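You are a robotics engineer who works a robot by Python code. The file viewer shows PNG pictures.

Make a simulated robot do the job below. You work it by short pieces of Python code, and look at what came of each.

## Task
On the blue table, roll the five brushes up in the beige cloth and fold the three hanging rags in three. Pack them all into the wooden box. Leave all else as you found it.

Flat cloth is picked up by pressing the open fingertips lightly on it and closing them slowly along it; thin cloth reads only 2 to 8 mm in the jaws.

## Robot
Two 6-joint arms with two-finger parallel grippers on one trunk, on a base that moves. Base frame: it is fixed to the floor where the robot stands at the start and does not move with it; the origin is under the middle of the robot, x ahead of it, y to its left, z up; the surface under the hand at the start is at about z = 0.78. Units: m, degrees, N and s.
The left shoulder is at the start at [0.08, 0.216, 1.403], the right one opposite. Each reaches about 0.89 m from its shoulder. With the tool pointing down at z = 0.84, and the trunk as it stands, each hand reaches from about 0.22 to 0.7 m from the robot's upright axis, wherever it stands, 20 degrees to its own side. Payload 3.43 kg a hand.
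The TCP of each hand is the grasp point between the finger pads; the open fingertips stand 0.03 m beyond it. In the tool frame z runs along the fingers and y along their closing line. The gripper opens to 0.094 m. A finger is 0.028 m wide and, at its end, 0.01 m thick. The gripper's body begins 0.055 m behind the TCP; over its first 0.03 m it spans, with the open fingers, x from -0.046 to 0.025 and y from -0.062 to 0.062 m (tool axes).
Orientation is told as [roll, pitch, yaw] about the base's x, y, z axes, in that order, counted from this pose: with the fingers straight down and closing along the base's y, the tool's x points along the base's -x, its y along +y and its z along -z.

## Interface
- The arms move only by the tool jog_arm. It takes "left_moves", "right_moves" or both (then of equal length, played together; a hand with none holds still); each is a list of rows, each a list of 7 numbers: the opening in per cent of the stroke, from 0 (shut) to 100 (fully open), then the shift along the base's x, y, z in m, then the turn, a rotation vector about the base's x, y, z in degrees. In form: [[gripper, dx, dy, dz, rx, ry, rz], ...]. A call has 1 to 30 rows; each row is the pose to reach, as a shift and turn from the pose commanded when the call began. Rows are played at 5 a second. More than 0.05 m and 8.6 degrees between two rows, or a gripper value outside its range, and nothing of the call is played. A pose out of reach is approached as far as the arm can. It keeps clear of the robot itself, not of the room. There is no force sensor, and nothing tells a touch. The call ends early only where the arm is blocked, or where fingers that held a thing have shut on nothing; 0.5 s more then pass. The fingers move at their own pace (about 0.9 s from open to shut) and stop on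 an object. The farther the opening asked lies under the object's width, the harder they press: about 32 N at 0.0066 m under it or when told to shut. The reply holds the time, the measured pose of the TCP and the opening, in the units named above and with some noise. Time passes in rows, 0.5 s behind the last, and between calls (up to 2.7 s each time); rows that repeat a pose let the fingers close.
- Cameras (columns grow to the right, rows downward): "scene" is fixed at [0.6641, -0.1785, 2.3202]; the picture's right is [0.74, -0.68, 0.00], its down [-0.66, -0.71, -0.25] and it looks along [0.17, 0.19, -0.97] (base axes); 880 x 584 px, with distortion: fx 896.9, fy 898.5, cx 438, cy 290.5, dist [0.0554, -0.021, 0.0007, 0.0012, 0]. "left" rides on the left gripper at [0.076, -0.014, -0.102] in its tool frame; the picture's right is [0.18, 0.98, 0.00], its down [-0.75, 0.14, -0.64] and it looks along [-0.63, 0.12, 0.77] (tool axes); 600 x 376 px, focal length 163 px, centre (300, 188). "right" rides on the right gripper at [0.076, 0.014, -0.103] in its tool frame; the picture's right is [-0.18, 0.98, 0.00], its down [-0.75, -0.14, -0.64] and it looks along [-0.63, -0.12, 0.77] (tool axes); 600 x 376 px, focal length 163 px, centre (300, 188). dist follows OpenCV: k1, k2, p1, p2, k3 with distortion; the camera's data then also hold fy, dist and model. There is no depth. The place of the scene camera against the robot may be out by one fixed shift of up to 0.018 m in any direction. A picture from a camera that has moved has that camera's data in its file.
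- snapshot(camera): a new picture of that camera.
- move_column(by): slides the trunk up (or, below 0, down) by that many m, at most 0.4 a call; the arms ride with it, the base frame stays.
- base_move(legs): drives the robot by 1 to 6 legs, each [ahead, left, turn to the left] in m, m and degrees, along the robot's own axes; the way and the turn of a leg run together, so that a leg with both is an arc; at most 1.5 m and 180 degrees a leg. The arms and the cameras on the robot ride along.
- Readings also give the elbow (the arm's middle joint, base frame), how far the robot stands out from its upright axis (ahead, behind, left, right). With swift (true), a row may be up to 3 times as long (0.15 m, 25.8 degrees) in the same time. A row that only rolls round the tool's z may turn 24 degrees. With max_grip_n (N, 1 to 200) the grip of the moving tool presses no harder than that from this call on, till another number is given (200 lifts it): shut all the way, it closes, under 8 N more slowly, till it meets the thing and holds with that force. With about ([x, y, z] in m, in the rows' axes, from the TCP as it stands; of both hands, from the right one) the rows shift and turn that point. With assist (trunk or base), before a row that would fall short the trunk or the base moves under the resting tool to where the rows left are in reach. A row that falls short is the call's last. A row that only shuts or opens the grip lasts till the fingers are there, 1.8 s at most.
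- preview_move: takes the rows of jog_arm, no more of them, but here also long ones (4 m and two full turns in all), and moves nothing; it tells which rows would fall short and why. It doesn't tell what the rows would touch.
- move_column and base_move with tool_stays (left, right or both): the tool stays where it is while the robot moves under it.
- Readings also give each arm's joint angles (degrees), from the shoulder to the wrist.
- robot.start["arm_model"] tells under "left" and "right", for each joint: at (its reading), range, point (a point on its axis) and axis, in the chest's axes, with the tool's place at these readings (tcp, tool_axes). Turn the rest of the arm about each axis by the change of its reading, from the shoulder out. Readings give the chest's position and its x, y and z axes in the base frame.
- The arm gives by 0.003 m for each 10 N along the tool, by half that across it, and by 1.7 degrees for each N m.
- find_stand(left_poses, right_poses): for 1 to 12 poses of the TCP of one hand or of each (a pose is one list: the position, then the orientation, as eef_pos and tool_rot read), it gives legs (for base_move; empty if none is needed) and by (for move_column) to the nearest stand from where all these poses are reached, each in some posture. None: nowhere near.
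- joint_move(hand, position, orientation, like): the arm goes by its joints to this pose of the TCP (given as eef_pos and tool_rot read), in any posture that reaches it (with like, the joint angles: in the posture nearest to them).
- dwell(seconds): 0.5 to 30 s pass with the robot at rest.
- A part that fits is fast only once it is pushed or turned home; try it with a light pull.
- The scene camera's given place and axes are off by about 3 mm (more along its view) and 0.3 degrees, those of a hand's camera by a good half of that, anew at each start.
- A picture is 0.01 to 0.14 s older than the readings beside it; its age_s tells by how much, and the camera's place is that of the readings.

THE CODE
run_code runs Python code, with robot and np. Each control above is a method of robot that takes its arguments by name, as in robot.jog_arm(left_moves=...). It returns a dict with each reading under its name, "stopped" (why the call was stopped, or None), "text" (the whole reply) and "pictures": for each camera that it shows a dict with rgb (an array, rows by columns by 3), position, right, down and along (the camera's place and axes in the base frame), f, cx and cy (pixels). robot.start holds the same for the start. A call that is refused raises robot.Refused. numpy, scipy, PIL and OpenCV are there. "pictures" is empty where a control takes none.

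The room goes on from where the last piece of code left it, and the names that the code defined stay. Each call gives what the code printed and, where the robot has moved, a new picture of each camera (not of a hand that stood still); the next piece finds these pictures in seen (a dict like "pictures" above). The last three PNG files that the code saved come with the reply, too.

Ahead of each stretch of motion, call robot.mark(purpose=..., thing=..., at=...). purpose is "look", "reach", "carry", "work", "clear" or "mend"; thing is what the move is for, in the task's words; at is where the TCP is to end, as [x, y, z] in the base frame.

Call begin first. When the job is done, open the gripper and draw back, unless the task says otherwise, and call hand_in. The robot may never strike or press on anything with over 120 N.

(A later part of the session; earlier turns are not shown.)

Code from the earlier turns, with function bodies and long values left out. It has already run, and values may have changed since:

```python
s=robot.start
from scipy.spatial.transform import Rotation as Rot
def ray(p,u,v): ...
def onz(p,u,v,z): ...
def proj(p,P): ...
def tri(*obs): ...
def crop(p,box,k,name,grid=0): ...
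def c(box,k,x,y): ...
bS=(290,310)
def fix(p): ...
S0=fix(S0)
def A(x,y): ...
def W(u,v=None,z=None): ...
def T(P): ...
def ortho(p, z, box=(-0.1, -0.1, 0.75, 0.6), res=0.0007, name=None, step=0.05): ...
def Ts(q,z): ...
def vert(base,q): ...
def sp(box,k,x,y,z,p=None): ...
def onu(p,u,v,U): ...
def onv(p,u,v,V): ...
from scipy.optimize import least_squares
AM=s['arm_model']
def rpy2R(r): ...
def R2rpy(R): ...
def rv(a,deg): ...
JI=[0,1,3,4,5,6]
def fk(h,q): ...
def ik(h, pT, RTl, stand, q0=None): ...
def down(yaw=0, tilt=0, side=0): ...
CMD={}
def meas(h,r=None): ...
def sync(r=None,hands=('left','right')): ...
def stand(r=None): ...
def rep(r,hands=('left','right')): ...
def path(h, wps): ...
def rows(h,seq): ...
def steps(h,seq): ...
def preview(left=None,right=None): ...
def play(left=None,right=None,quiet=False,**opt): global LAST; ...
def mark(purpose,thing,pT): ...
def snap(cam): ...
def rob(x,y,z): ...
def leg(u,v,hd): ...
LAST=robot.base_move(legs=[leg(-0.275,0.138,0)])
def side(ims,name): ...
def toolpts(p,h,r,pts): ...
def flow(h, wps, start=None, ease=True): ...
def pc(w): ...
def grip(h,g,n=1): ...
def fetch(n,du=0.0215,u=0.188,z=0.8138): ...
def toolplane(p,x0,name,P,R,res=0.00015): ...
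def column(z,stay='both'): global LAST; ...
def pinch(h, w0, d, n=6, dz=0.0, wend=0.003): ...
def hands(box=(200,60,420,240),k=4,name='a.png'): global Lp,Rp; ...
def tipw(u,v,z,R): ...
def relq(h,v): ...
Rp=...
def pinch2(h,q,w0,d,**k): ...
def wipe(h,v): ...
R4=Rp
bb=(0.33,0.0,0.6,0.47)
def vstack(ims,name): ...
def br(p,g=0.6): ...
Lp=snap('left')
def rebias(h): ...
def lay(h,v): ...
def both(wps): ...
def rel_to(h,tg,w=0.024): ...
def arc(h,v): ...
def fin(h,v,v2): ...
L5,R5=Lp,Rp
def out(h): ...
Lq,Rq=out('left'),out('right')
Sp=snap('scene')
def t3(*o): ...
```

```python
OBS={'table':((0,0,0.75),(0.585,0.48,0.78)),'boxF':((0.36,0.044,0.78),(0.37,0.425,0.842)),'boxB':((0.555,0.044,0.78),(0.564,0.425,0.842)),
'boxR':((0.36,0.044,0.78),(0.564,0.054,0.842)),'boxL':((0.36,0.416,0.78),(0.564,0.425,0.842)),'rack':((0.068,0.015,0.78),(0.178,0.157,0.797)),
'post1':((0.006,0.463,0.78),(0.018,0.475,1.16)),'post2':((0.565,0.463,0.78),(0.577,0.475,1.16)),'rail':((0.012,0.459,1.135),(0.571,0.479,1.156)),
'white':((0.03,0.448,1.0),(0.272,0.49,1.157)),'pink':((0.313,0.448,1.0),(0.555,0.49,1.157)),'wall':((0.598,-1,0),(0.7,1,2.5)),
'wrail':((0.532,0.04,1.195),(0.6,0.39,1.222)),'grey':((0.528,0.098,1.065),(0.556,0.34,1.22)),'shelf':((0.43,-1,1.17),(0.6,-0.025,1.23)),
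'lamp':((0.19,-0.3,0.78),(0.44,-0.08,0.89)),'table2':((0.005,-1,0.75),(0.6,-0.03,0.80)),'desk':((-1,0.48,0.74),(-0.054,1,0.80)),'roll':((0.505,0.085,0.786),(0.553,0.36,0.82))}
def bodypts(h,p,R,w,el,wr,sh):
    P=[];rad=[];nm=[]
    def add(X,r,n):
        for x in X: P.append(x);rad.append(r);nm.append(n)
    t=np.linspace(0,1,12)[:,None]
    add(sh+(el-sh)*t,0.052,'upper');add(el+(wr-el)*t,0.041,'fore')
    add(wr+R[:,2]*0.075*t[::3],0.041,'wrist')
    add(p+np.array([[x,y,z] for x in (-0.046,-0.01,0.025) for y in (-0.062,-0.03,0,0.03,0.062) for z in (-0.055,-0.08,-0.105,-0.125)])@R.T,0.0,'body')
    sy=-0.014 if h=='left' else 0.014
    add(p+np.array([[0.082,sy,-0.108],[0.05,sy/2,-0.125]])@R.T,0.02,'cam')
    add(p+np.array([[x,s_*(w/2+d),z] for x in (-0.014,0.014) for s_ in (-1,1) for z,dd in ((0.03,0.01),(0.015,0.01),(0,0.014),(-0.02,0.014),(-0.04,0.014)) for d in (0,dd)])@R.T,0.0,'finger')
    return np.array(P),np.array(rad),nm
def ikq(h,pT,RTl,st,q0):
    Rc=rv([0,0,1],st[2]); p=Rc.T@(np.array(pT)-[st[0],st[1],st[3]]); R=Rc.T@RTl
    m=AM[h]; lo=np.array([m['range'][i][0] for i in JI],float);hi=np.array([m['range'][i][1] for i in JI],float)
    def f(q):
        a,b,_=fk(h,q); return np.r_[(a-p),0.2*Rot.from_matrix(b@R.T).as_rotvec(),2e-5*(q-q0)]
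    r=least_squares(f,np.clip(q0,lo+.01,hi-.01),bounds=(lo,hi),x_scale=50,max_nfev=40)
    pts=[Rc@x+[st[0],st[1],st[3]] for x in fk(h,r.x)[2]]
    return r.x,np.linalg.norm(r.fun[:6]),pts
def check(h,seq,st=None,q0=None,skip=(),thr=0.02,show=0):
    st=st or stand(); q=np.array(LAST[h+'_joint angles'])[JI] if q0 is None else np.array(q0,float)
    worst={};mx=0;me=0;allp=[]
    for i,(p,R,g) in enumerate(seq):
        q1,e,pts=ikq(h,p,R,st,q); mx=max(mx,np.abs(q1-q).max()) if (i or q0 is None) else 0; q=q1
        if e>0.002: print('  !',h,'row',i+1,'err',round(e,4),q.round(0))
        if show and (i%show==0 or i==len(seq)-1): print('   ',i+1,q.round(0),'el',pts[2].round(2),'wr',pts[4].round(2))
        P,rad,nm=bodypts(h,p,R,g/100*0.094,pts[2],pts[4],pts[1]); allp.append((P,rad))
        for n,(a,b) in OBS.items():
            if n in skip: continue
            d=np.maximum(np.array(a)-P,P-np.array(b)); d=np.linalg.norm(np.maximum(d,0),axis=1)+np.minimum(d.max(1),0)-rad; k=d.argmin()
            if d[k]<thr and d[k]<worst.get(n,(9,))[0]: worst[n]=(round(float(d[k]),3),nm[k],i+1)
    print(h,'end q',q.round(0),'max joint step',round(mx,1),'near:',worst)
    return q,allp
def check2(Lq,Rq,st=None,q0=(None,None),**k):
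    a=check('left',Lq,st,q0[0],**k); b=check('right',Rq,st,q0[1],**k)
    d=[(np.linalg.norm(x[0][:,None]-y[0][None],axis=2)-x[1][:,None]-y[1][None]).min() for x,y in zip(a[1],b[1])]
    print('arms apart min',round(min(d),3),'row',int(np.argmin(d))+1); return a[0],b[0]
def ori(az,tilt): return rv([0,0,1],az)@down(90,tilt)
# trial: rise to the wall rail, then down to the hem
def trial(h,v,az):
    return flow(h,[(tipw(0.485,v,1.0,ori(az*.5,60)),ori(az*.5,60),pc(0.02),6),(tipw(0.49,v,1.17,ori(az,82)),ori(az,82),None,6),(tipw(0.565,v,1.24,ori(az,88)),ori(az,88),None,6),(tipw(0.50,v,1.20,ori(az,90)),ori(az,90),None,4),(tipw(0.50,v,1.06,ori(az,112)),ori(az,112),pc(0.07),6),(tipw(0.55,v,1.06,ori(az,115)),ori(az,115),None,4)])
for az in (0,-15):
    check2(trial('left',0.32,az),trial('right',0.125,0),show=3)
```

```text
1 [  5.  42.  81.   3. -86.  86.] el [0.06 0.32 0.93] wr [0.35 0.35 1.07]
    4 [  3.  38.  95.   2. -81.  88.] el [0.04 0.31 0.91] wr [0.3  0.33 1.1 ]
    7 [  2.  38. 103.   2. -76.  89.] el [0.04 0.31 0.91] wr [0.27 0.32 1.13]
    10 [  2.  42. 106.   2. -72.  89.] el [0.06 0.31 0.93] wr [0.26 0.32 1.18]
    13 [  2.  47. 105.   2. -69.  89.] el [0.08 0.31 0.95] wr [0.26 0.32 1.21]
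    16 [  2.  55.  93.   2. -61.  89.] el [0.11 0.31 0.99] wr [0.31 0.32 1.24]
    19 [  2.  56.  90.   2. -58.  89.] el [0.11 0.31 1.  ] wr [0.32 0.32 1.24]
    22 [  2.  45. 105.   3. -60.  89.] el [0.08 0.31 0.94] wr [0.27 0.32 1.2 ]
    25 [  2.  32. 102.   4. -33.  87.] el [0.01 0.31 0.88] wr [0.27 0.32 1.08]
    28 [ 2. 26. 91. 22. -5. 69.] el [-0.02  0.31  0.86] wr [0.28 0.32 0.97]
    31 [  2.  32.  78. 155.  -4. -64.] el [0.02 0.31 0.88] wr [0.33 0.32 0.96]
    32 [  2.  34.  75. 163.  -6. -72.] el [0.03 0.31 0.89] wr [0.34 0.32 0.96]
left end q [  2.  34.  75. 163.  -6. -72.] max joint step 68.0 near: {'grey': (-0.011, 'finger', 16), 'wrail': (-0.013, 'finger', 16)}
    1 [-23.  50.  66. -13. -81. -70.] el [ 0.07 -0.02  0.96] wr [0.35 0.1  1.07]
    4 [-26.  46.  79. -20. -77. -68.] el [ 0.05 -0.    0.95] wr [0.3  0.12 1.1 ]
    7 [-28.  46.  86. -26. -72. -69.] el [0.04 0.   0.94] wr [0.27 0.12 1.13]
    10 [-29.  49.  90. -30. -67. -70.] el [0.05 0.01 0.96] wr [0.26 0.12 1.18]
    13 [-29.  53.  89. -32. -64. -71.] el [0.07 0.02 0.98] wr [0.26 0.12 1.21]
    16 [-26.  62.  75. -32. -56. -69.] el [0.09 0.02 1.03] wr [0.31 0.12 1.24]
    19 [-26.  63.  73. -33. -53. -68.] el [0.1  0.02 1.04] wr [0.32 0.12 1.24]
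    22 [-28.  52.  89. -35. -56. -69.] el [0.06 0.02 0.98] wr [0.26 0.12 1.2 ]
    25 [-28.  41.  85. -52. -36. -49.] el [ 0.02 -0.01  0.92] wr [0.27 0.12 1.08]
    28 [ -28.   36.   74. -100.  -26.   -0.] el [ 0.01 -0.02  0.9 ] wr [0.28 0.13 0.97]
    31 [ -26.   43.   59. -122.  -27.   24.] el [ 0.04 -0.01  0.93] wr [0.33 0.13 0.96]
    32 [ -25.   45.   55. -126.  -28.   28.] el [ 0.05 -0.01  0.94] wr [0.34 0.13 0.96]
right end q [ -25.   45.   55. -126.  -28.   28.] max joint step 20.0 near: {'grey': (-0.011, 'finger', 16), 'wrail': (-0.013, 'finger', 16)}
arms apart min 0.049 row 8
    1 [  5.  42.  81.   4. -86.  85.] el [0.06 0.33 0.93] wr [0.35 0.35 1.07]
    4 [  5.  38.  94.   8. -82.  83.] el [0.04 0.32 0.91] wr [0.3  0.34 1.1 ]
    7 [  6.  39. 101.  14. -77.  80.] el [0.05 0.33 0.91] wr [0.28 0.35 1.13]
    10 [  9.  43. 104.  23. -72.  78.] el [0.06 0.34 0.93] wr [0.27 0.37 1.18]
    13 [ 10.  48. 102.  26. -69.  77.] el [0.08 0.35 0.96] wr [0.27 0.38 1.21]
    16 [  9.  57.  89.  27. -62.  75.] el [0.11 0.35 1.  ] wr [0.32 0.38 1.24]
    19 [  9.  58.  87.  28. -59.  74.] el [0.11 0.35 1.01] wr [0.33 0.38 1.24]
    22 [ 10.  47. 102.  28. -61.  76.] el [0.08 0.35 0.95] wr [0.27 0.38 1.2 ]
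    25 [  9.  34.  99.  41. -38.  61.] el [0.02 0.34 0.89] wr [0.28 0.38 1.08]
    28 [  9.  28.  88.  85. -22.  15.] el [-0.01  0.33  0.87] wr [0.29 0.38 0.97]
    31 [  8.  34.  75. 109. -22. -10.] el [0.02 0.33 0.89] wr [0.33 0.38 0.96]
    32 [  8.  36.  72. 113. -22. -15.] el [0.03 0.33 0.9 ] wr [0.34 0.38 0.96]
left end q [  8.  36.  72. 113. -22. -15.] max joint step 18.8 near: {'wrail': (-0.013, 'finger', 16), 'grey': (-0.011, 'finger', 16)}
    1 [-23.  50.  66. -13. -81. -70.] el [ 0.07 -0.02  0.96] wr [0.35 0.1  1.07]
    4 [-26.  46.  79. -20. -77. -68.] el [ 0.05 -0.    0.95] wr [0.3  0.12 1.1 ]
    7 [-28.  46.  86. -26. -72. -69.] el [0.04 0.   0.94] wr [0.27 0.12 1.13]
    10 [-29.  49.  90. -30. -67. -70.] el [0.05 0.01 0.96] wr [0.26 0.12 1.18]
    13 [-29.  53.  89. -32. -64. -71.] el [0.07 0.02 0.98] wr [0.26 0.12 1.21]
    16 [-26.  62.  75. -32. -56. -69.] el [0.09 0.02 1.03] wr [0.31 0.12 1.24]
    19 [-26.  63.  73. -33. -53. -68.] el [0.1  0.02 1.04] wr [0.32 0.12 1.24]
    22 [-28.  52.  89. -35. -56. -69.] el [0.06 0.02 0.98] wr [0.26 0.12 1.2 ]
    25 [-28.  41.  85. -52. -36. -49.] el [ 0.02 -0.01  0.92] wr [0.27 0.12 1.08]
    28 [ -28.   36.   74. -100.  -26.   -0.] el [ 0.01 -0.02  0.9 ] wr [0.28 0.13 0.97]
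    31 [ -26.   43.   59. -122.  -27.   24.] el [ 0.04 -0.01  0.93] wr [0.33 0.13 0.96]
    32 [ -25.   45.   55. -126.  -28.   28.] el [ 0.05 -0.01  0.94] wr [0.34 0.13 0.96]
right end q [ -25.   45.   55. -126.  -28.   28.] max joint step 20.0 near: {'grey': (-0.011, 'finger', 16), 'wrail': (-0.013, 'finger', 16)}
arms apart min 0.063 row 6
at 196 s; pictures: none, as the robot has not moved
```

```python
def up(h,v):
    return flow(h,[(tipw(0.485,(CMD[h][0][1]+v)/2,0.99,ori(0,58)),ori(0,58),pc(0.05),5),(tipw(0.488,v,1.12,ori(0,80)),ori(0,80),pc(0.085),5),(tipw(0.50,v,1.185,ori(0,90)),ori(0,90),100,4)])
Lq,Rq=up('left',0.312),up('right',0.122)
check2(Lq,Rq); r=preview(Lq,Rq)
if 'short' not in r['text']:
    mark('reach','grey rag',Lq[-1][0]); play(Lq,Rq)
```

```text
left end q [  2.  43. 105.   2. -59.  89.] max joint step 5.6 near: {}
right end q [-28.  50.  89. -35. -55. -68.] max joint step 6.1 near: {}
arms apart min 0.044 row 13
left 14 max step [0.026 5.525]
right 14 max step [0.026 5.525]
every row is in reach
t 199.2 stopped None
  left [0.4698 0.3118 1.1848] err mm [-0.2 -0.2 -0.2] deg [-0.1  0.2 -0.1] w 0.094 q [1.5, 43.5, 0.0, 105.3, 1.6, -58.9, 89.3]
  right [0.4695 0.1221 1.1851] err mm [-0.5  0.1  0.1] deg [ 0.1 -0.1  0.3] w 0.0917 q [-28.1, 50.2, 0.0, 89.4, -34.6, -54.9, -68.4]
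at 199 s; pictures: scene, right, left
```

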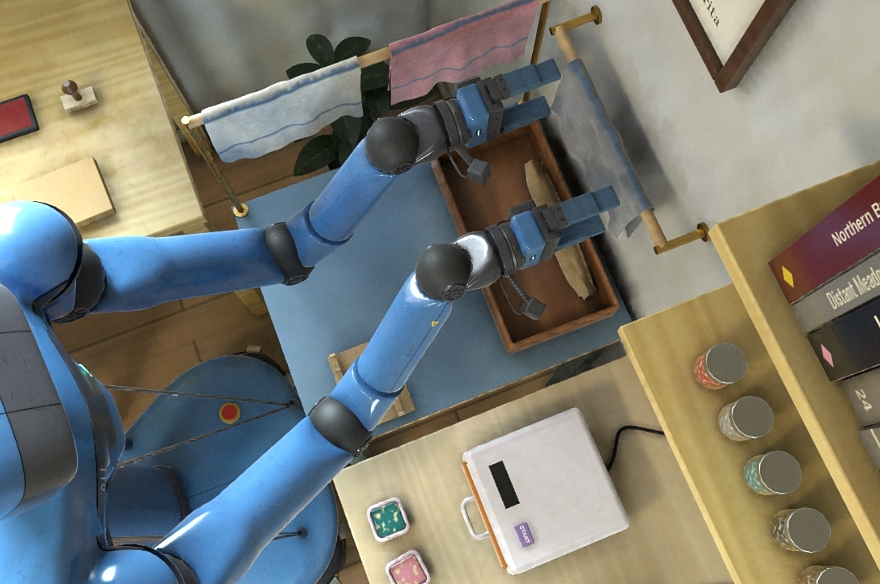

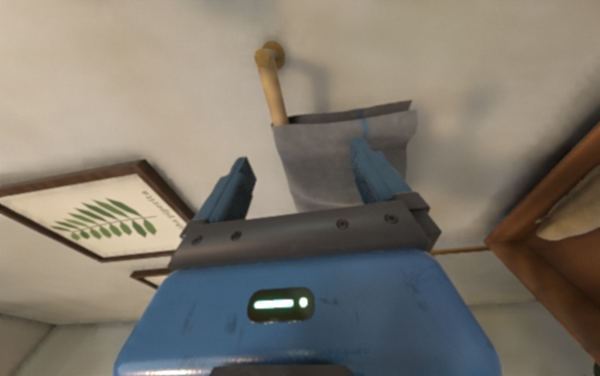

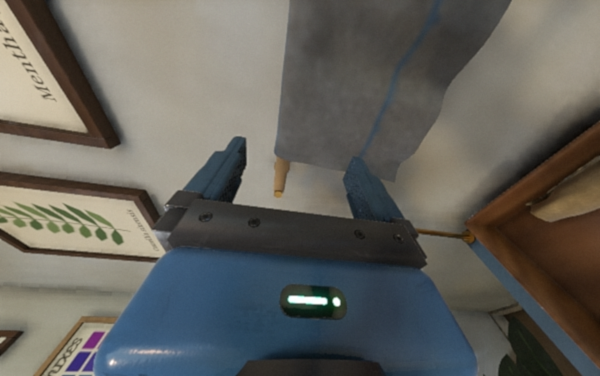

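```python
L6=seen['left'];R6=seen['right'];S6=fix(seen['scene'])
crop(br(R6,0.8),(240,30,440,180),8,'a.png',10)
crop(br(L6,0.8),(250,100,420,220),8,'b.png',10)
crop(br(S6,0.8),(530,0,730,270),6,'c.png',10)
```

```text
at 199 s; pictures: a.png, b.png, c.png
```

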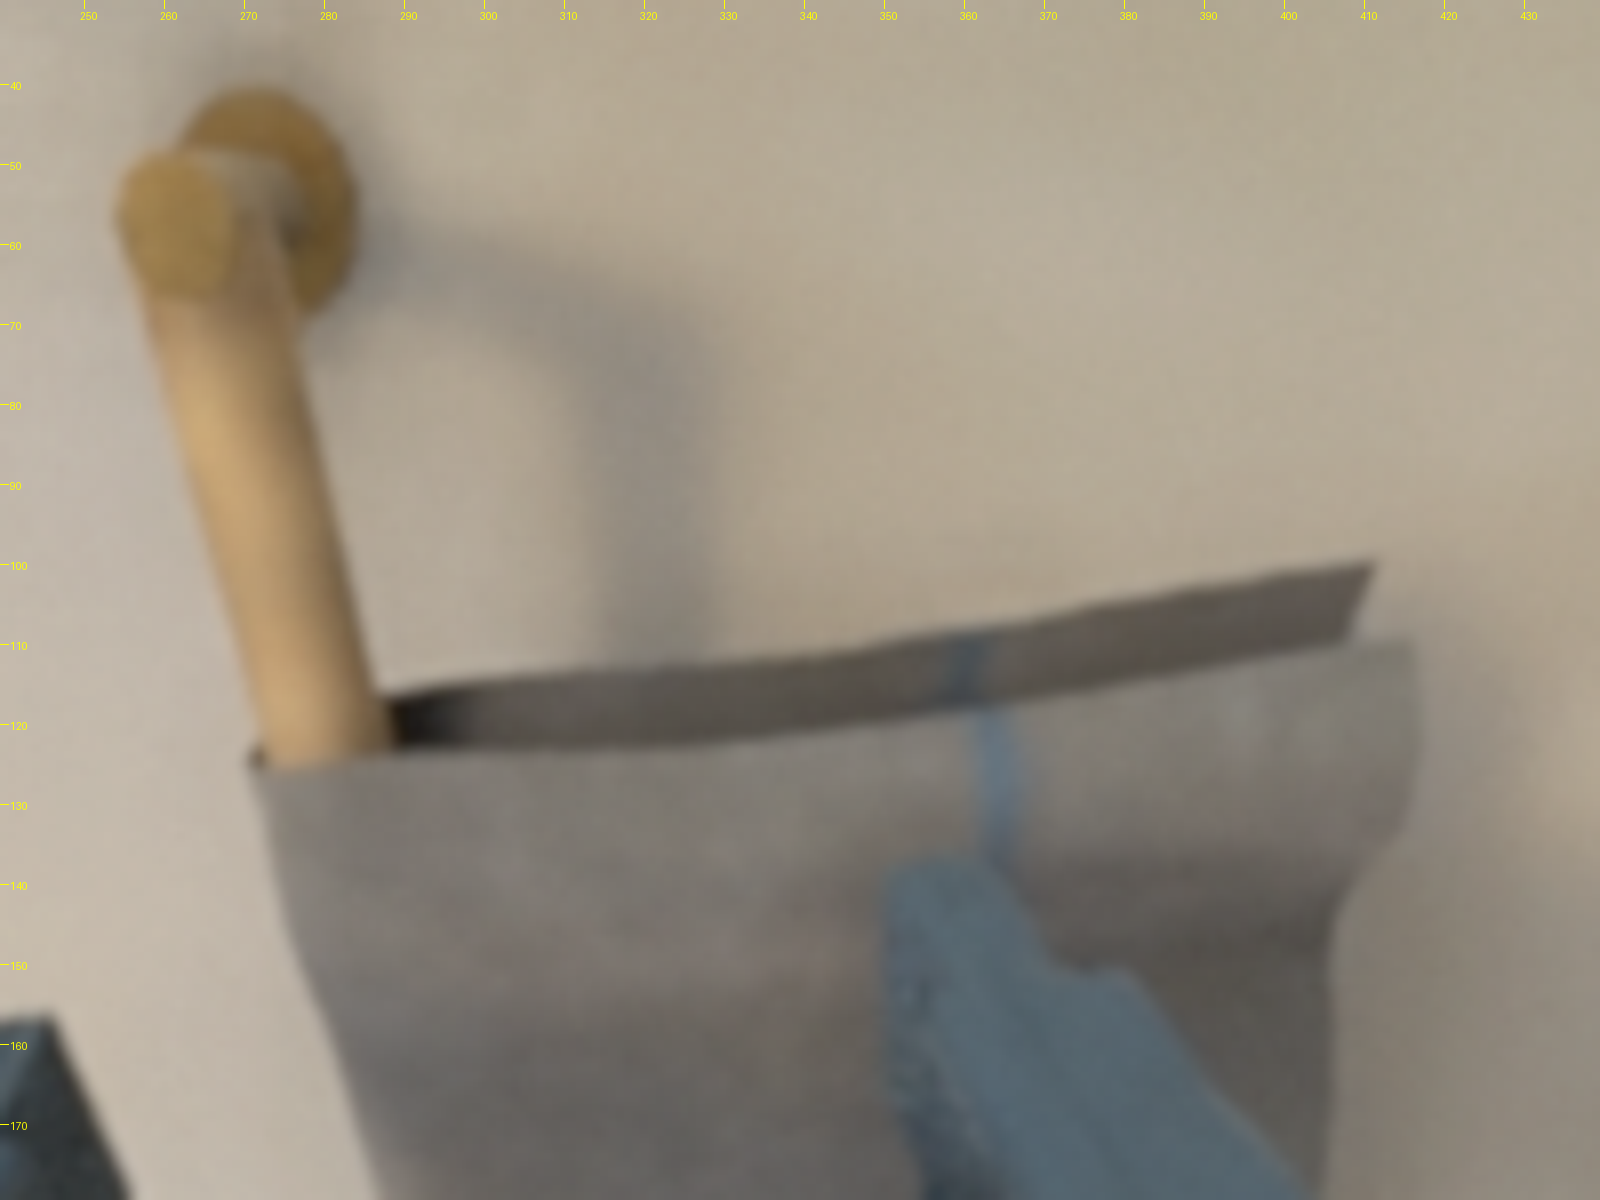

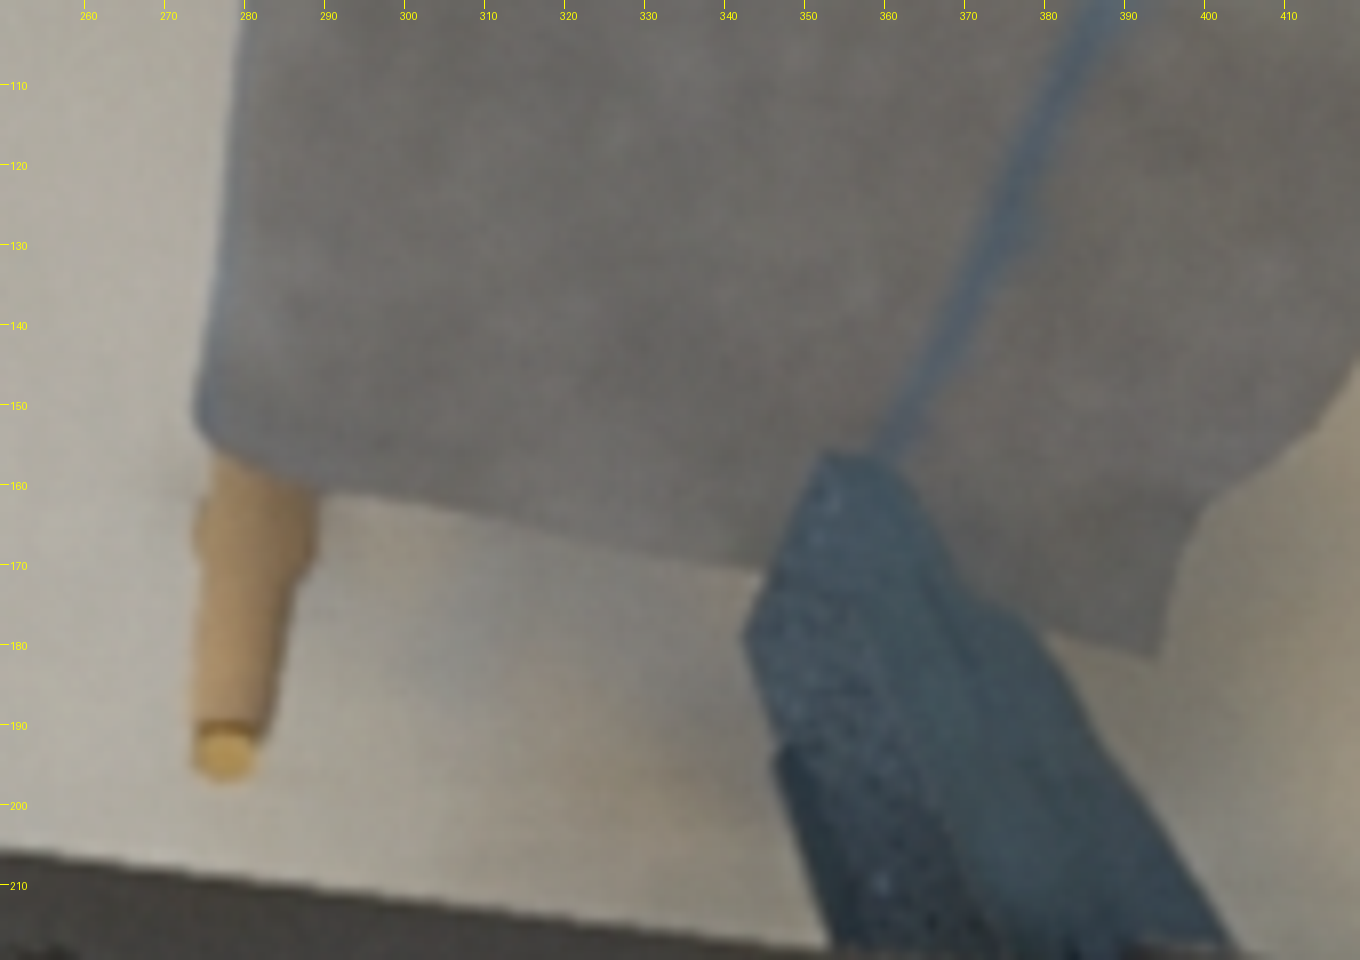

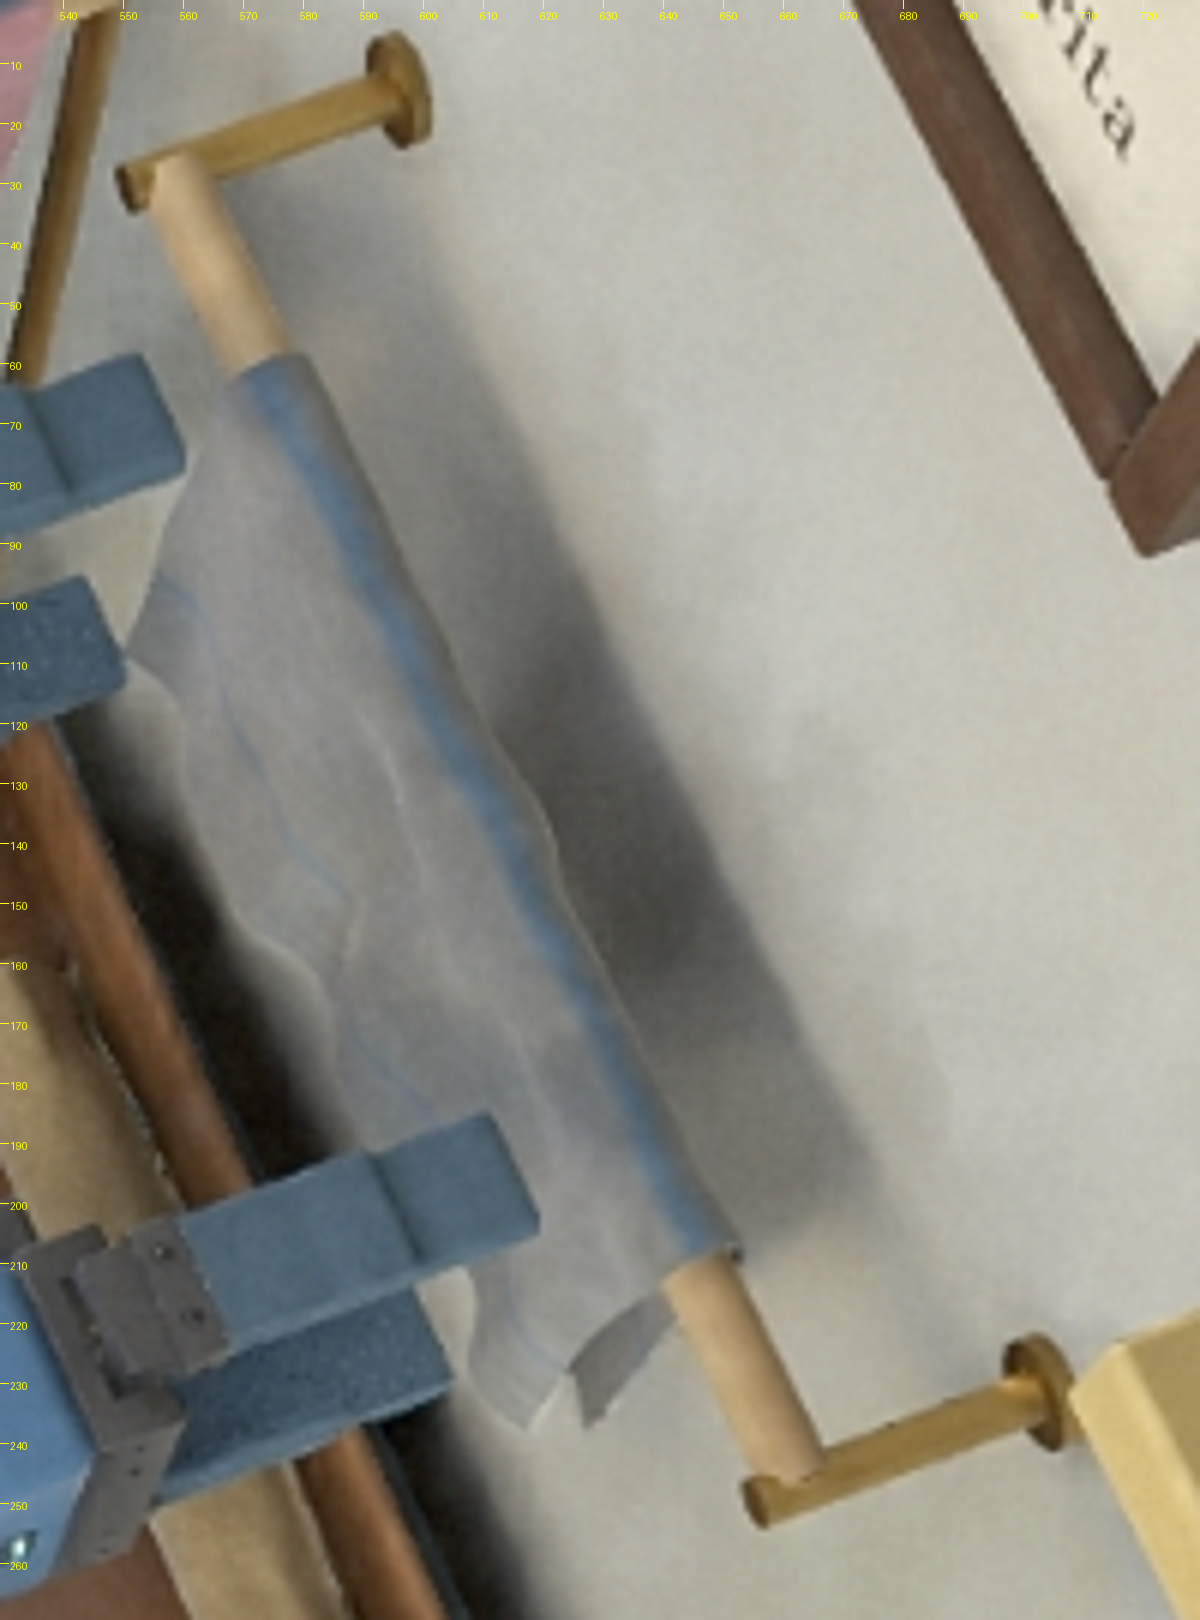

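```python
rr=lambda x,y:(R6,*c((240,30),8,x,y)); ll=lambda x,y:(L6,*c((250,100),8,x,y)); ss=lambda x,y:(S6,*c((530,0),6,x,y))
print('bracket R tip',t3(rr(174,222),ss(756,1507)))
print('bracket L tip',t3(ll(225,757),ss(127,190)))
print('wall plate R',t3(rr(268,203),ss(1032,1392)))
print('front R',t3(rr(1415,640),ss(525,1433)),'back R',t3(rr(1378,560),ss(588,1430)))
print('front L',t3(ll(1157,660),ss(126,655)))
print('top R',t3(rr(248,760),ss(715,1250)),'top L',t3(ll(192,415),ss(280,357)))
for h in ('left','right'):
    P,R=meas(h); y=np.sign(R[2,1])
    print(h,(proj(S6,W(P+np.array([[x,y*0.057,0.03] for x in (-0.014,0.014)])@R.T))-[530,0]+.5)*6)
print([onu(*rr(*q),0.541).round(4) for q in [(248,765),(290,940),(380,1195)]],[onu(*ll(*q),0.541).round(4) for q in [(192,405),(238,5)]], onu(L6,289,0,0.541))
```

```text
bracket R tip (array([0.5332, 0.043 , 1.2015]), [0.0015, 0.0015])
bracket L tip (array([0.5304, 0.3839, 1.2024]), [0.0013, 0.0013])
wall plate R (array([0.5998, 0.0439, 1.2008]), [0.0004, 0.0004])
front R (array([0.5344, 0.1068, 1.0699]), [0.0021, 0.0021]) back R (array([0.5498, 0.1021, 1.0676]), [0.0018, 0.0018])
front L (array([0.5279, 0.3345, 1.0618]), [0.0017, 0.0017])
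top R (array([0.5449, 0.0976, 1.2128]), [0.0023, 0.0023]) top L (array([0.5422, 0.3277, 1.2137]), [0.0019, 0.0019])
left [[120.043  358.6033]
 [169.824  466.1637]]
right [[ 467.6862 1110.0248]
 [ 522.4643 1225.4655]]
[array([0.541 , 0.0994, 1.2125]), array([0.541 , 0.1244, 1.214 ]), array([0.541 , 0.1714, 1.2121])] [array([0.541 , 0.3275, 1.2143]), array([0.541 , 0.2742, 1.2132])] [0.541  0.2094 1.2132]
at 199 s; pictures: none, as the robot has not moved
```

```python
OBS['wall']=((0.596,-1,0),(0.7,1,2.5)); OBS['wrail']=((0.53,0.037,1.192),(0.549,0.39,1.211))
R=ori(0,90)
def onrail(h,v):
    w=LAST[h+'_gripper_width']/2
    return flow(h,[(tipw(0.555,v,1.2215-w,R),R,100,4),(tipw(0.571,v,1.217-w,R),R,100,2),(tipw(0.572,v,1.2105-w,R),R,100,3)])
Lq,Rq=onrail('left',0.307),onrail('right',0.122)
check2(Lq,Rq,skip=('grey',))
mark('reach','grey rag',Lq[-1][0]); play(Lq,Rq); hands((180,30,460,240),3)
```

```text
left end q [  1.  49.  87.   1. -46.  89.] max joint step 4.0 near: {'wrail': (-0.001, 'finger', 9)}
right end q [-25.  57.  69. -38. -43. -61.] max joint step 4.3 near: {'wrail': (0.001, 'finger', 9)}
arms apart min 0.039 row 5
t 201.1 stopped None
  left [0.5419 0.3068 1.1644] err mm [-0.1 -0.2  0.9] deg [-0.1  0.  -0.1] w 0.094 q [0.8, 49.1, 0.0, 87.0, 0.9, -46.2, 89.5]
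  right [0.5412 0.122  1.1659] err mm [-0.8 -0.   1.2] deg [ 0.1 -0.2  0.3] w 0.092 q [-24.9, 57.1, 0.0, 69.7, -37.2, -43.0, -61.0]
at 201 s; pictures: scene, right, left, a.png
```

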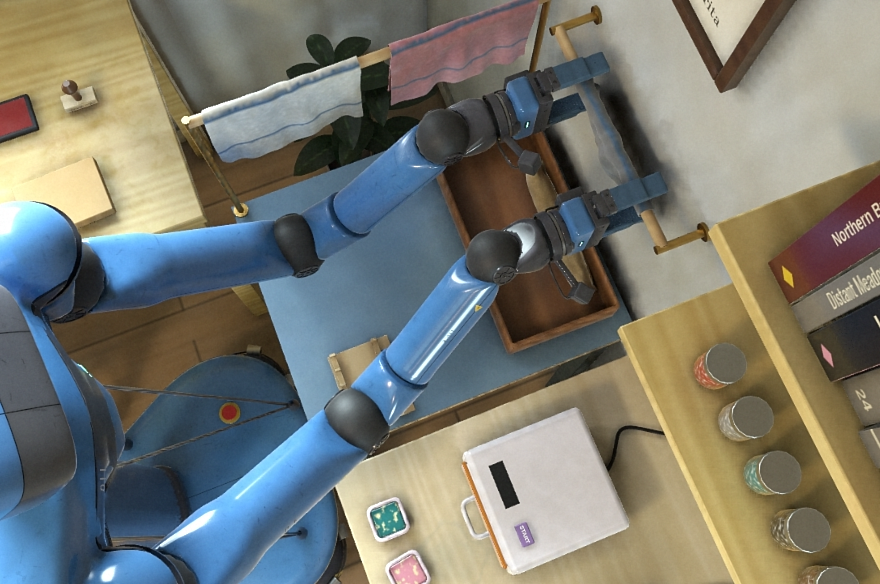

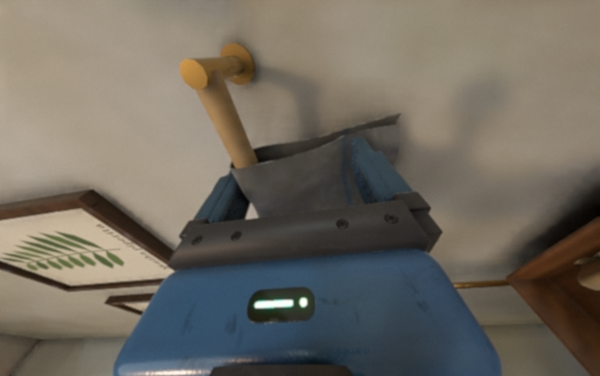

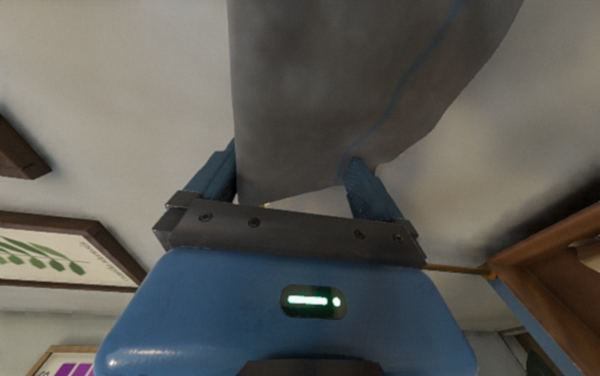

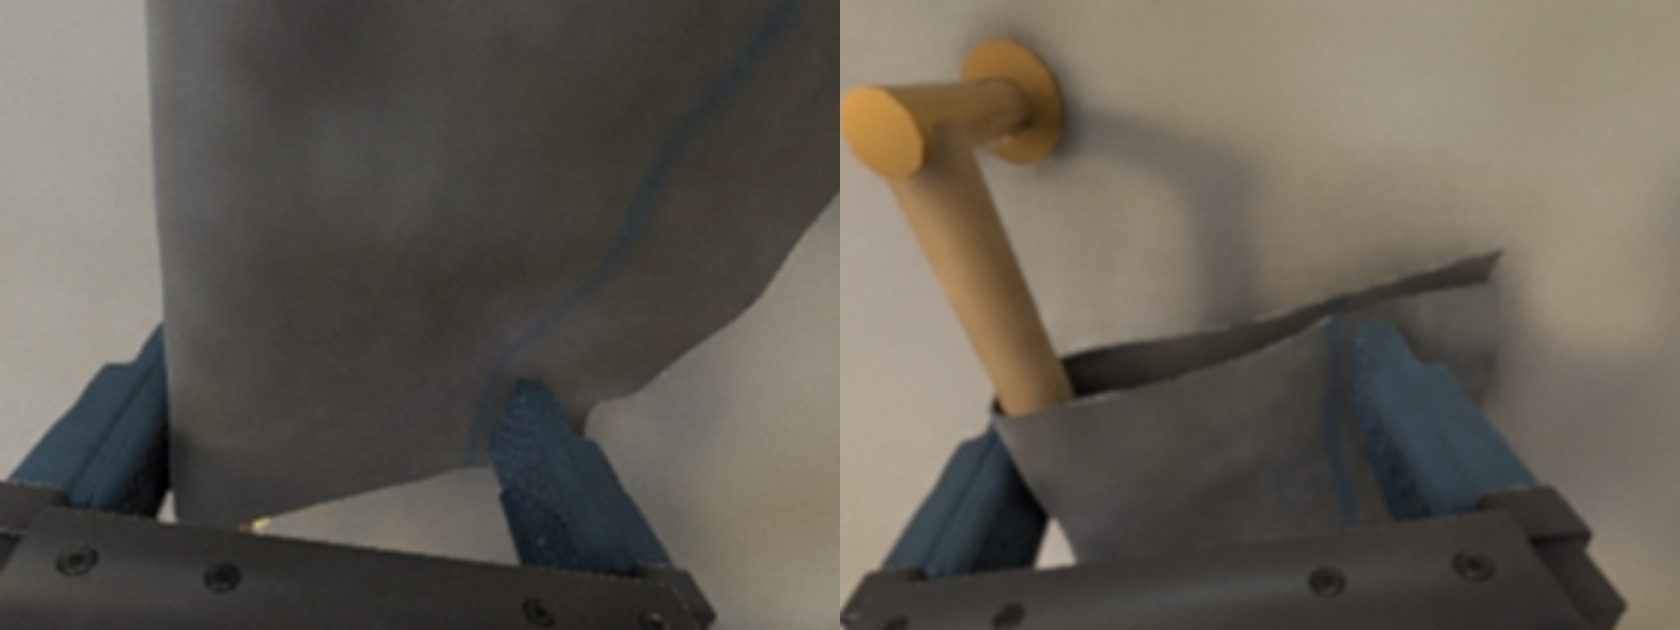

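```python
def stroke(h,v,az,v2):
    p,R=CMD[h]
    q=path(h,[(p+[-0.027,0,0],R,100,5)])
    R2=ori(az,120)
    return q+flow(h,[(p+[-0.036,0,0.004],R,100,1),(p+[-0.07,0,-0.005],R,pc(0.085),3),(tipw(0.49,(v+v2)/2,1.09,ori(az*.7,103)),ori(az*.7,103),pc(0.065),5),(tipw(0.497,v2,1.035,R2),R2,pc(0.05),6)],start=q[-1])
Lq,Rq=stroke('left',0.307,-15,0.325),stroke('right',0.122,0,0.121)
check2(Lq,Rq,skip=('grey',)); r=preview(Lq,Rq)
if 'short' not in r['text']:
    mark('work','grey rag',Lq[-1][0]); play(Lq,Rq); hands((150,0,450,240),3)
    Sp=snap('scene'); crop(br(Sp,0.8),(500,30,700,270),6,'c.png',10)
```

```text
left end q [  9.  27.  79. 127. -26. -28.] max joint step 18.8 near: {'wrail': (-0.001, 'finger', 1)}
right end q [ -27.   36.   64. -133.  -32.   34.] max joint step 14.7 near: {'wrail': (0.001, 'finger', 5)}
arms apart min 0.039 row 1
left 20 max step [0.019 4.364]
right 20 max step [0.019 3.441]
every row is in reach
t 206.1 stopped None
  left [0.4722 0.3319 1.0198] err mm [ 0.3  0.2 -0.2] deg [0.1 0.2 0.2] w 0.0491 q [8.7, 27.2, 0.0, 79.1, 126.6, -25.3, -27.2]
  right [0.4708 0.1216 1.0193] err mm [-0.2  0.6 -0.7] deg [-0.1 -0.2  0.2] w 0.0515 q [-26.7, 35.9, 0.0, 63.9, -133.7, -31.8, 34.3]
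at 206 s; pictures: scene, right, left, a.png, c.png
```

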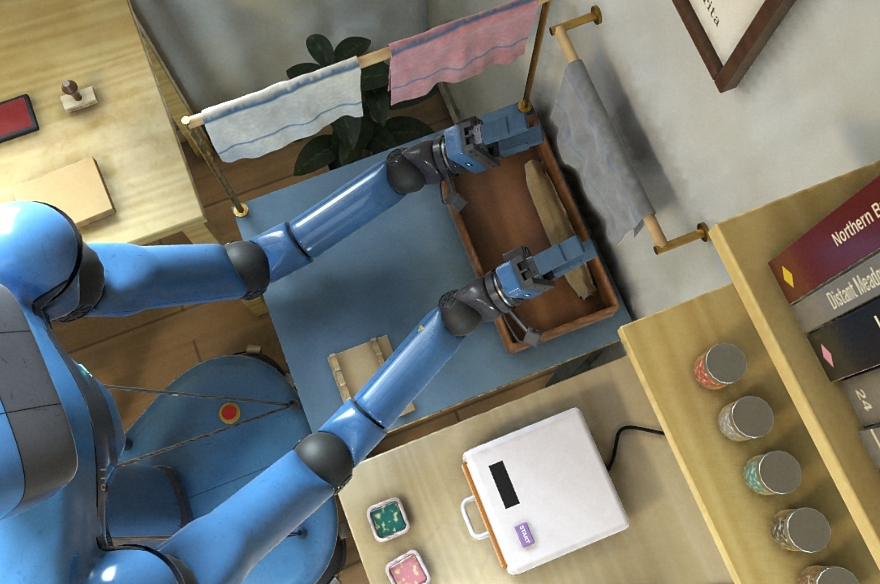

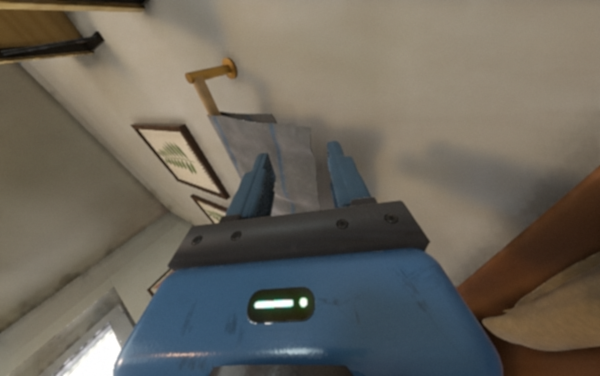

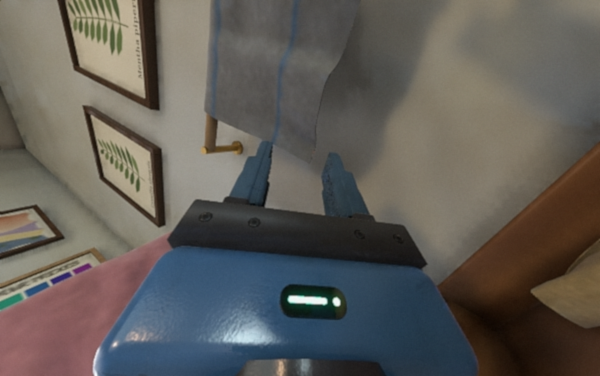

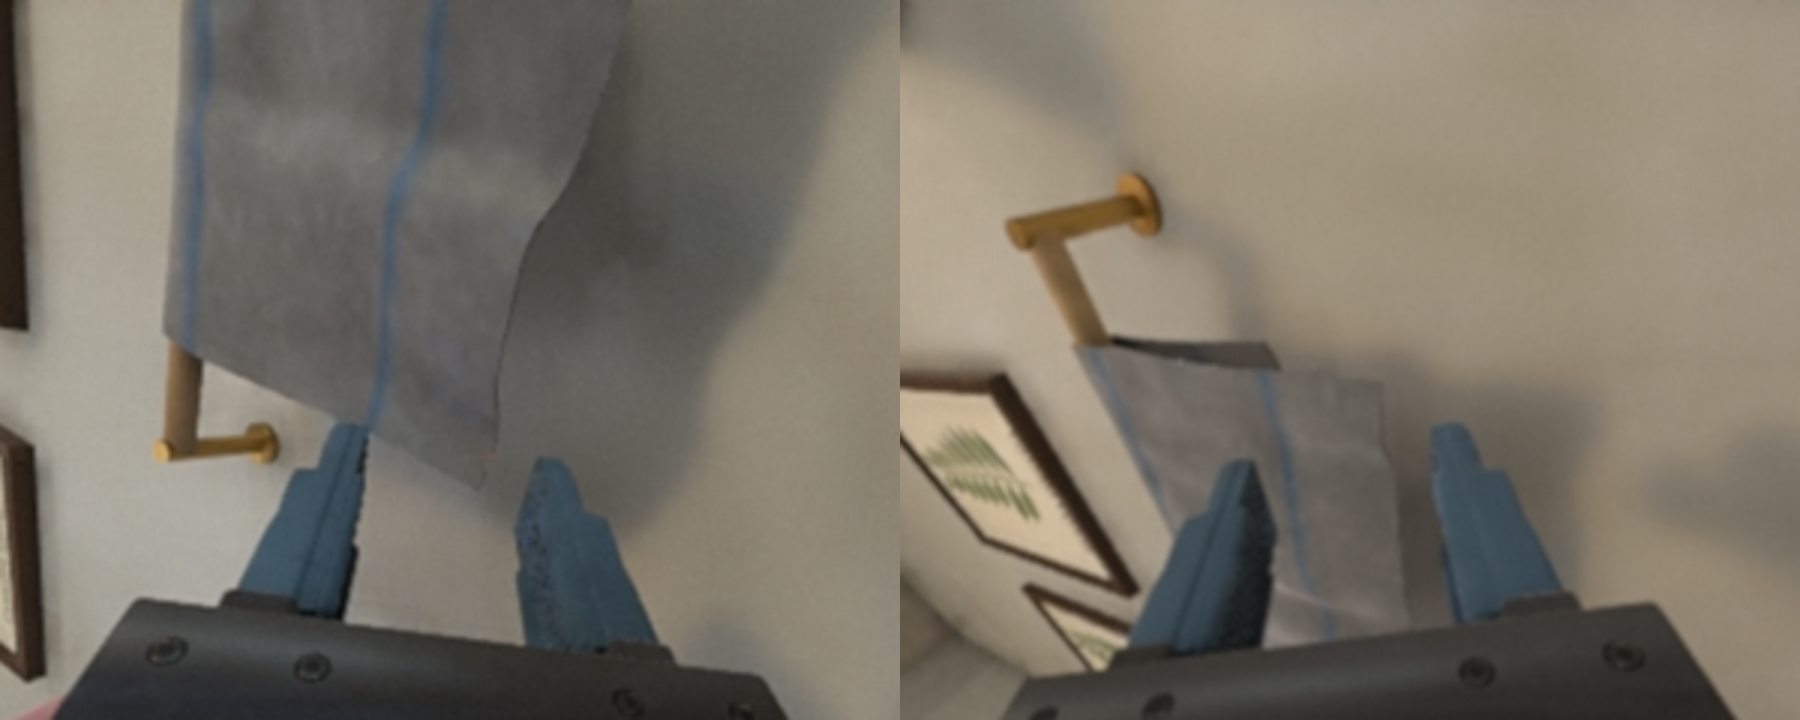

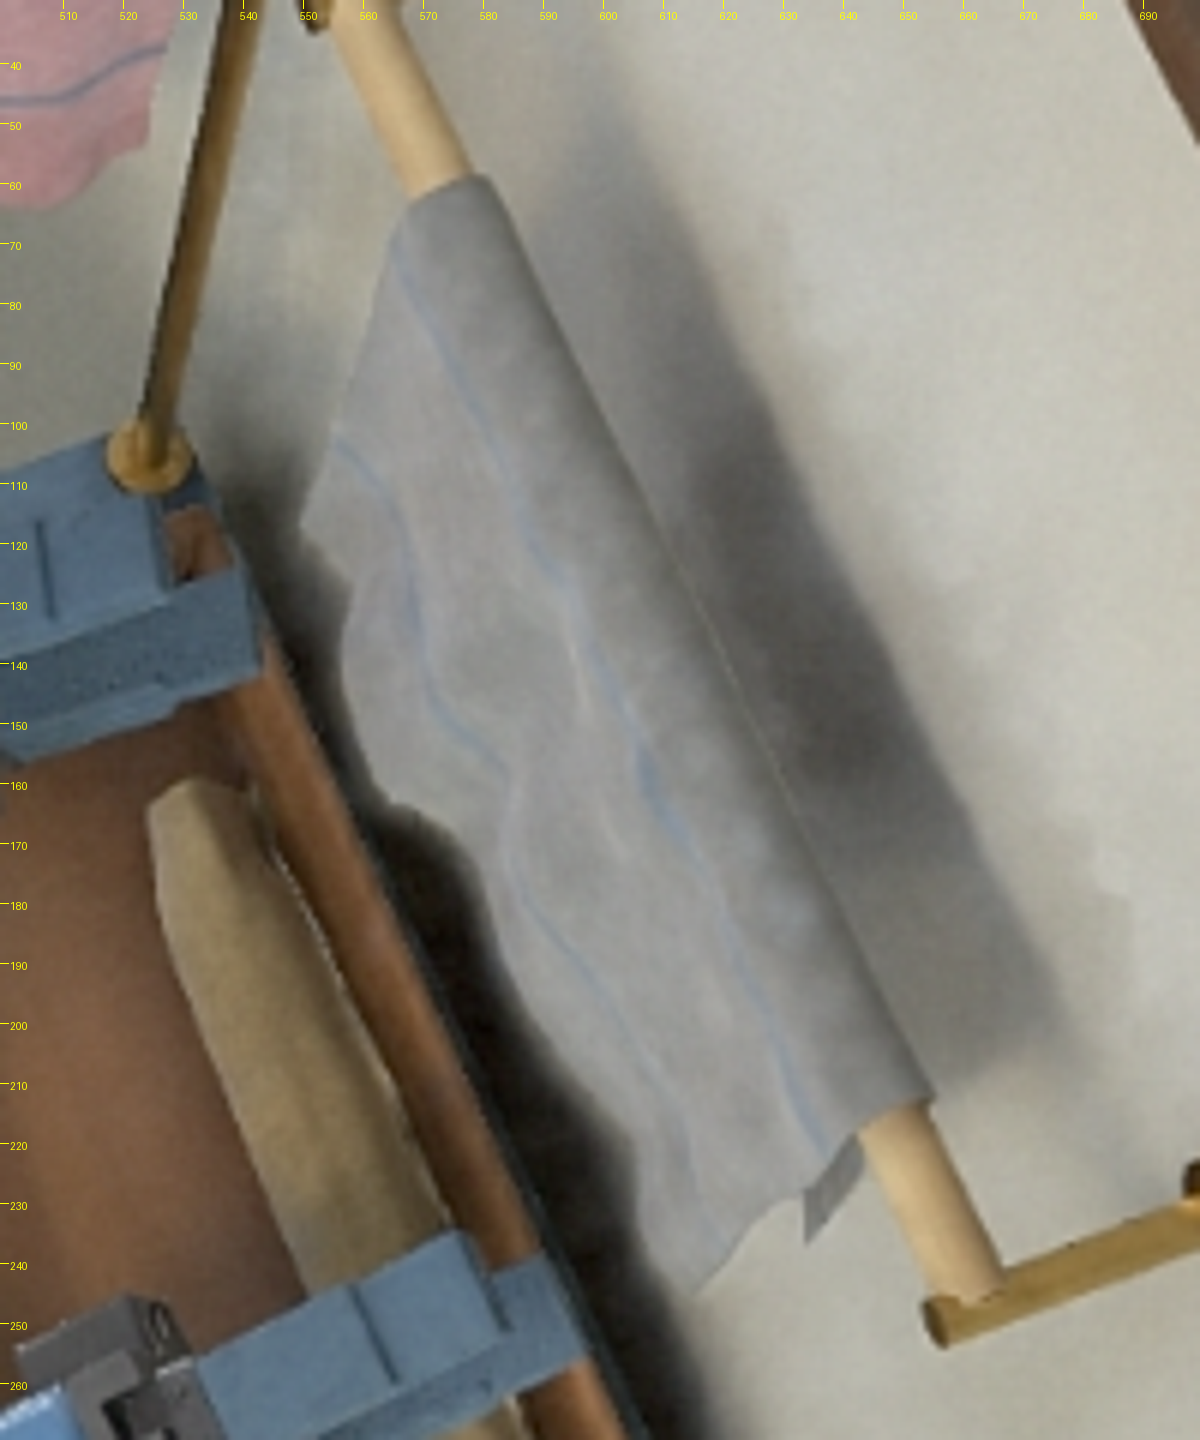

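```python
cal=[]
# fingertips at the rail (S6) : poses as read then
for P,R,w,px in (([0.4698,0.3118,1.1848],ori(0,90),0.094,[(137,353),(187,462)]),([0.4695,0.1221,1.1851],ori(0,90),0.0917,[(487,1110),(542,1225)])):
    y=np.sign(R[2,1])
    for x,q in zip((-0.014,0.014),px): cal.append((W(np.array(P)+R@[x,y*(w/2+0.009),0.0295]),c((530,0),6,*q)))
for h,px in (('left',[(140,482),(174,590)]),('right',[(463,1230),(510,1330)])):
    P,R=meas(h); y=np.sign(R[2,1]); w=LAST[h+'_gripper_width']
    print(h,(proj(Sp,W(P+np.array([[x,y*(w/2+d),0.0295] for d in (0.009,) for x in (-0.014,0.014)]+[[x,-y*(w/2+d),0.0295] for d in (0.0,0.009) for x in (-0.014,0.014)])@R.T))-[500,30]+.5)*6)
def sp2(x,y): return (Sp,*c((500,30),6,x,y))
print('L',t3((Lp,*c((150,0),3,482,490)),sp2(300,525)))
print('R',t3((Rp,*c((150,0),3,483,385)),sp2(697,1293)))
print('R back',t3((Rp,*c((150,0),3,365,343)),sp2(805,1245)))
```

```text
left [[131.1773 495.8039]
 [146.3574 597.2789]
 [222.6816 569.5322]
 [237.7781 667.7592]
 [236.2895 580.4901]
 [251.3714 678.233 ]]
right [[ 437.6547 1228.3453]
 [ 484.1729 1330.1234]
 [ 517.7295 1251.0701]
 [ 562.8583 1349.0059]
 [ 529.1178 1254.301 ]
 [ 574.0468 1351.6901]]
L (array([0.5291, 0.3317, 1.0358]), [0.0007, 0.0007])
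R (array([0.5367, 0.1052, 1.041 ]), [0.003, 0.003])
R back (array([0.5477, 0.094 , 1.0987]), [0.0028, 0.0028])
at 206 s; pictures: none, as the robot has not moved
```

```python
P,R=meas('right'); y=np.sign(R[2,1]); w=LAST['right_gripper_width']
for pt,q in zip([[-0.014,y*(w/2+0.009),0.0295],[0.014,y*(w/2+0.009),0.0295],[-0.014,-y*(w/2+0.005),0.03],[0.014,-y*(w/2+0.005),0.03]],[(463,1230),(510,1330),(548,1250),(592,1355)]):
    cal.append((W(P+R@pt),c((500,30),6,*q)))
P,R=meas('left'); y=np.sign(R[2,1]); w=LAST['left_gripper_width']
for pt,q in zip([[0.014,y*(w/2+0.009),0.0295],[-0.014,-y*(w/2+0.005),0.03],[0.014,-y*(w/2+0.005),0.03]],[(172,592),(247,572),(262,675)]):
    cal.append((W(P+R@pt),c((500,30),6,*q)))
cal+=[(W(0.0283,0.1748,0.781),A(398,1065)),(W(0.1674,0.0302,0.7985),c(bS,7,817,652)),(W(0.1669,0.1419,0.799),c(bS,7,655,227)),(W(0.2229,0.03,0.797),c(bS,7,1038,570)),(W(0.0765,0.1006,0.7949),c(bS,7,368,520)),(W(0.022,0.030,0.797),c(bS,7,253,873))]
RAW=s['pictures']['scene']
def scam(x):
    p=dict(RAW); Rr=Rot.from_rotvec(x[3:]).as_matrix(); p['position']=np.array(RAW['position'])+x[:3]
    for k in ('right','down','along'): p[k]=Rr@np.array(RAW[k])
    return p
PW=np.array([a for a,b in cal]);UV=np.array([b for a,b in cal])
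f=lambda x: np.r_[(proj(scam(x),PW)-UV).ravel()/0.7,x[:3]/0.012,x[3:]/0.005]
rs=least_squares(f,np.zeros(6),x_scale=0.01); XS=rs.x; print(XS[:3],np.degrees(XS[3:])); print((proj(scam(XS),PW)-UV).round(1).T)
def fix(p):
    if 'dist' in p:
        q=scam(XS); p=dict(p)
        for k in ('position','right','down','along'): p[k]=q[k]
    return p
Sp=fix(Sp);S0=fix(S0);S6=fix(S6)
print('L',t3((Lp,*c((150,0),3,482,490)),sp2(300,525)))
print('R',t3((Rp,*c((150,0),3,483,385)),sp2(697,1293)))
print('R back',t3((Rp,*c((150,0),3,365,343)),sp2(805,1245)))
print('rail',t3(rr(174,222),ss(756,1507)),t3(ll(225,757),ss(127,190)),t3(rr(268,203),ss(1032,1392)))
print([Ts(q,0.842) for q in [(778,455),(1088,342),(1350,912)]],Ts((212,630),0.784))
# front hem line: left camera rays against scene hem
for q in [(497,400),(500,350),(515,280)]: print([onu(Lp,*c((150,0),3,*q),U).round(4) for U in (0.525,0.535)])
for q in [(300,525),(352,585),(345,680),(385,800)]+[(697,1293),(645,1235),(632,1160)]: print(T(onz(*sp2(*q),1.038)).round(4))
```

```text
[ 0.009   0.0031 -0.009 ] [-0.0144 -0.1822  0.3115]
[[ 0.8  0.8  0.3  0.1 -1.2 -1.3 -0.8 -0.6 -1.1  0.7  0.6  0.3  0.7  0.7 -0.1  0.3 -0.1]
 [-0.1 -0.2  0.2  0.4 -0.3  0.1  0.5 -0.6  0.  -0.2 -0.9  0.6  0.1  0.1  0.3 -0.1  0.3]]
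L (array([0.5245, 0.3316, 1.0348]), [0.0006, 0.0006])
R (array([0.5336, 0.1058, 1.0398]), [0.0011, 0.0011])
R back (array([0.5446, 0.0949, 1.0966]), [0.001, 0.001])
rail (array([0.5287, 0.0441, 1.2009]), [0.0004, 0.0004]) (array([0.5253, 0.382 , 1.2027]), [0.0008, 0.0008]) (array([0.5949, 0.0452, 1.2004]), [0.0008, 0.0008])
[array([0.3588, 0.4255, 0.842 ]), array([0.5564, 0.4265, 0.842 ]), array([0.5595, 0.052 , 0.842 ])] [0.0103 0.4655 0.784 ]
[array([0.525 , 0.3005, 1.0406]), array([0.535 , 0.3015, 1.0441])]
[array([0.525 , 0.2856, 1.0452]), array([0.535 , 0.2858, 1.049 ])]
[array([0.525 , 0.2653, 1.0479]), array([0.535 , 0.2643, 1.0518])]
[0.5234 0.3309 1.038 ]
[0.5293 0.3107 1.038 ]
[0.5175 0.2872 1.038 ]
[0.5141 0.2533 1.038 ]
[0.5346 0.1052 1.038 ]
[0.5288 0.1236 1.038 ]
[0.5337 0.1427 1.038 ]
at 206 s; pictures: none, as the robot has not moved
```

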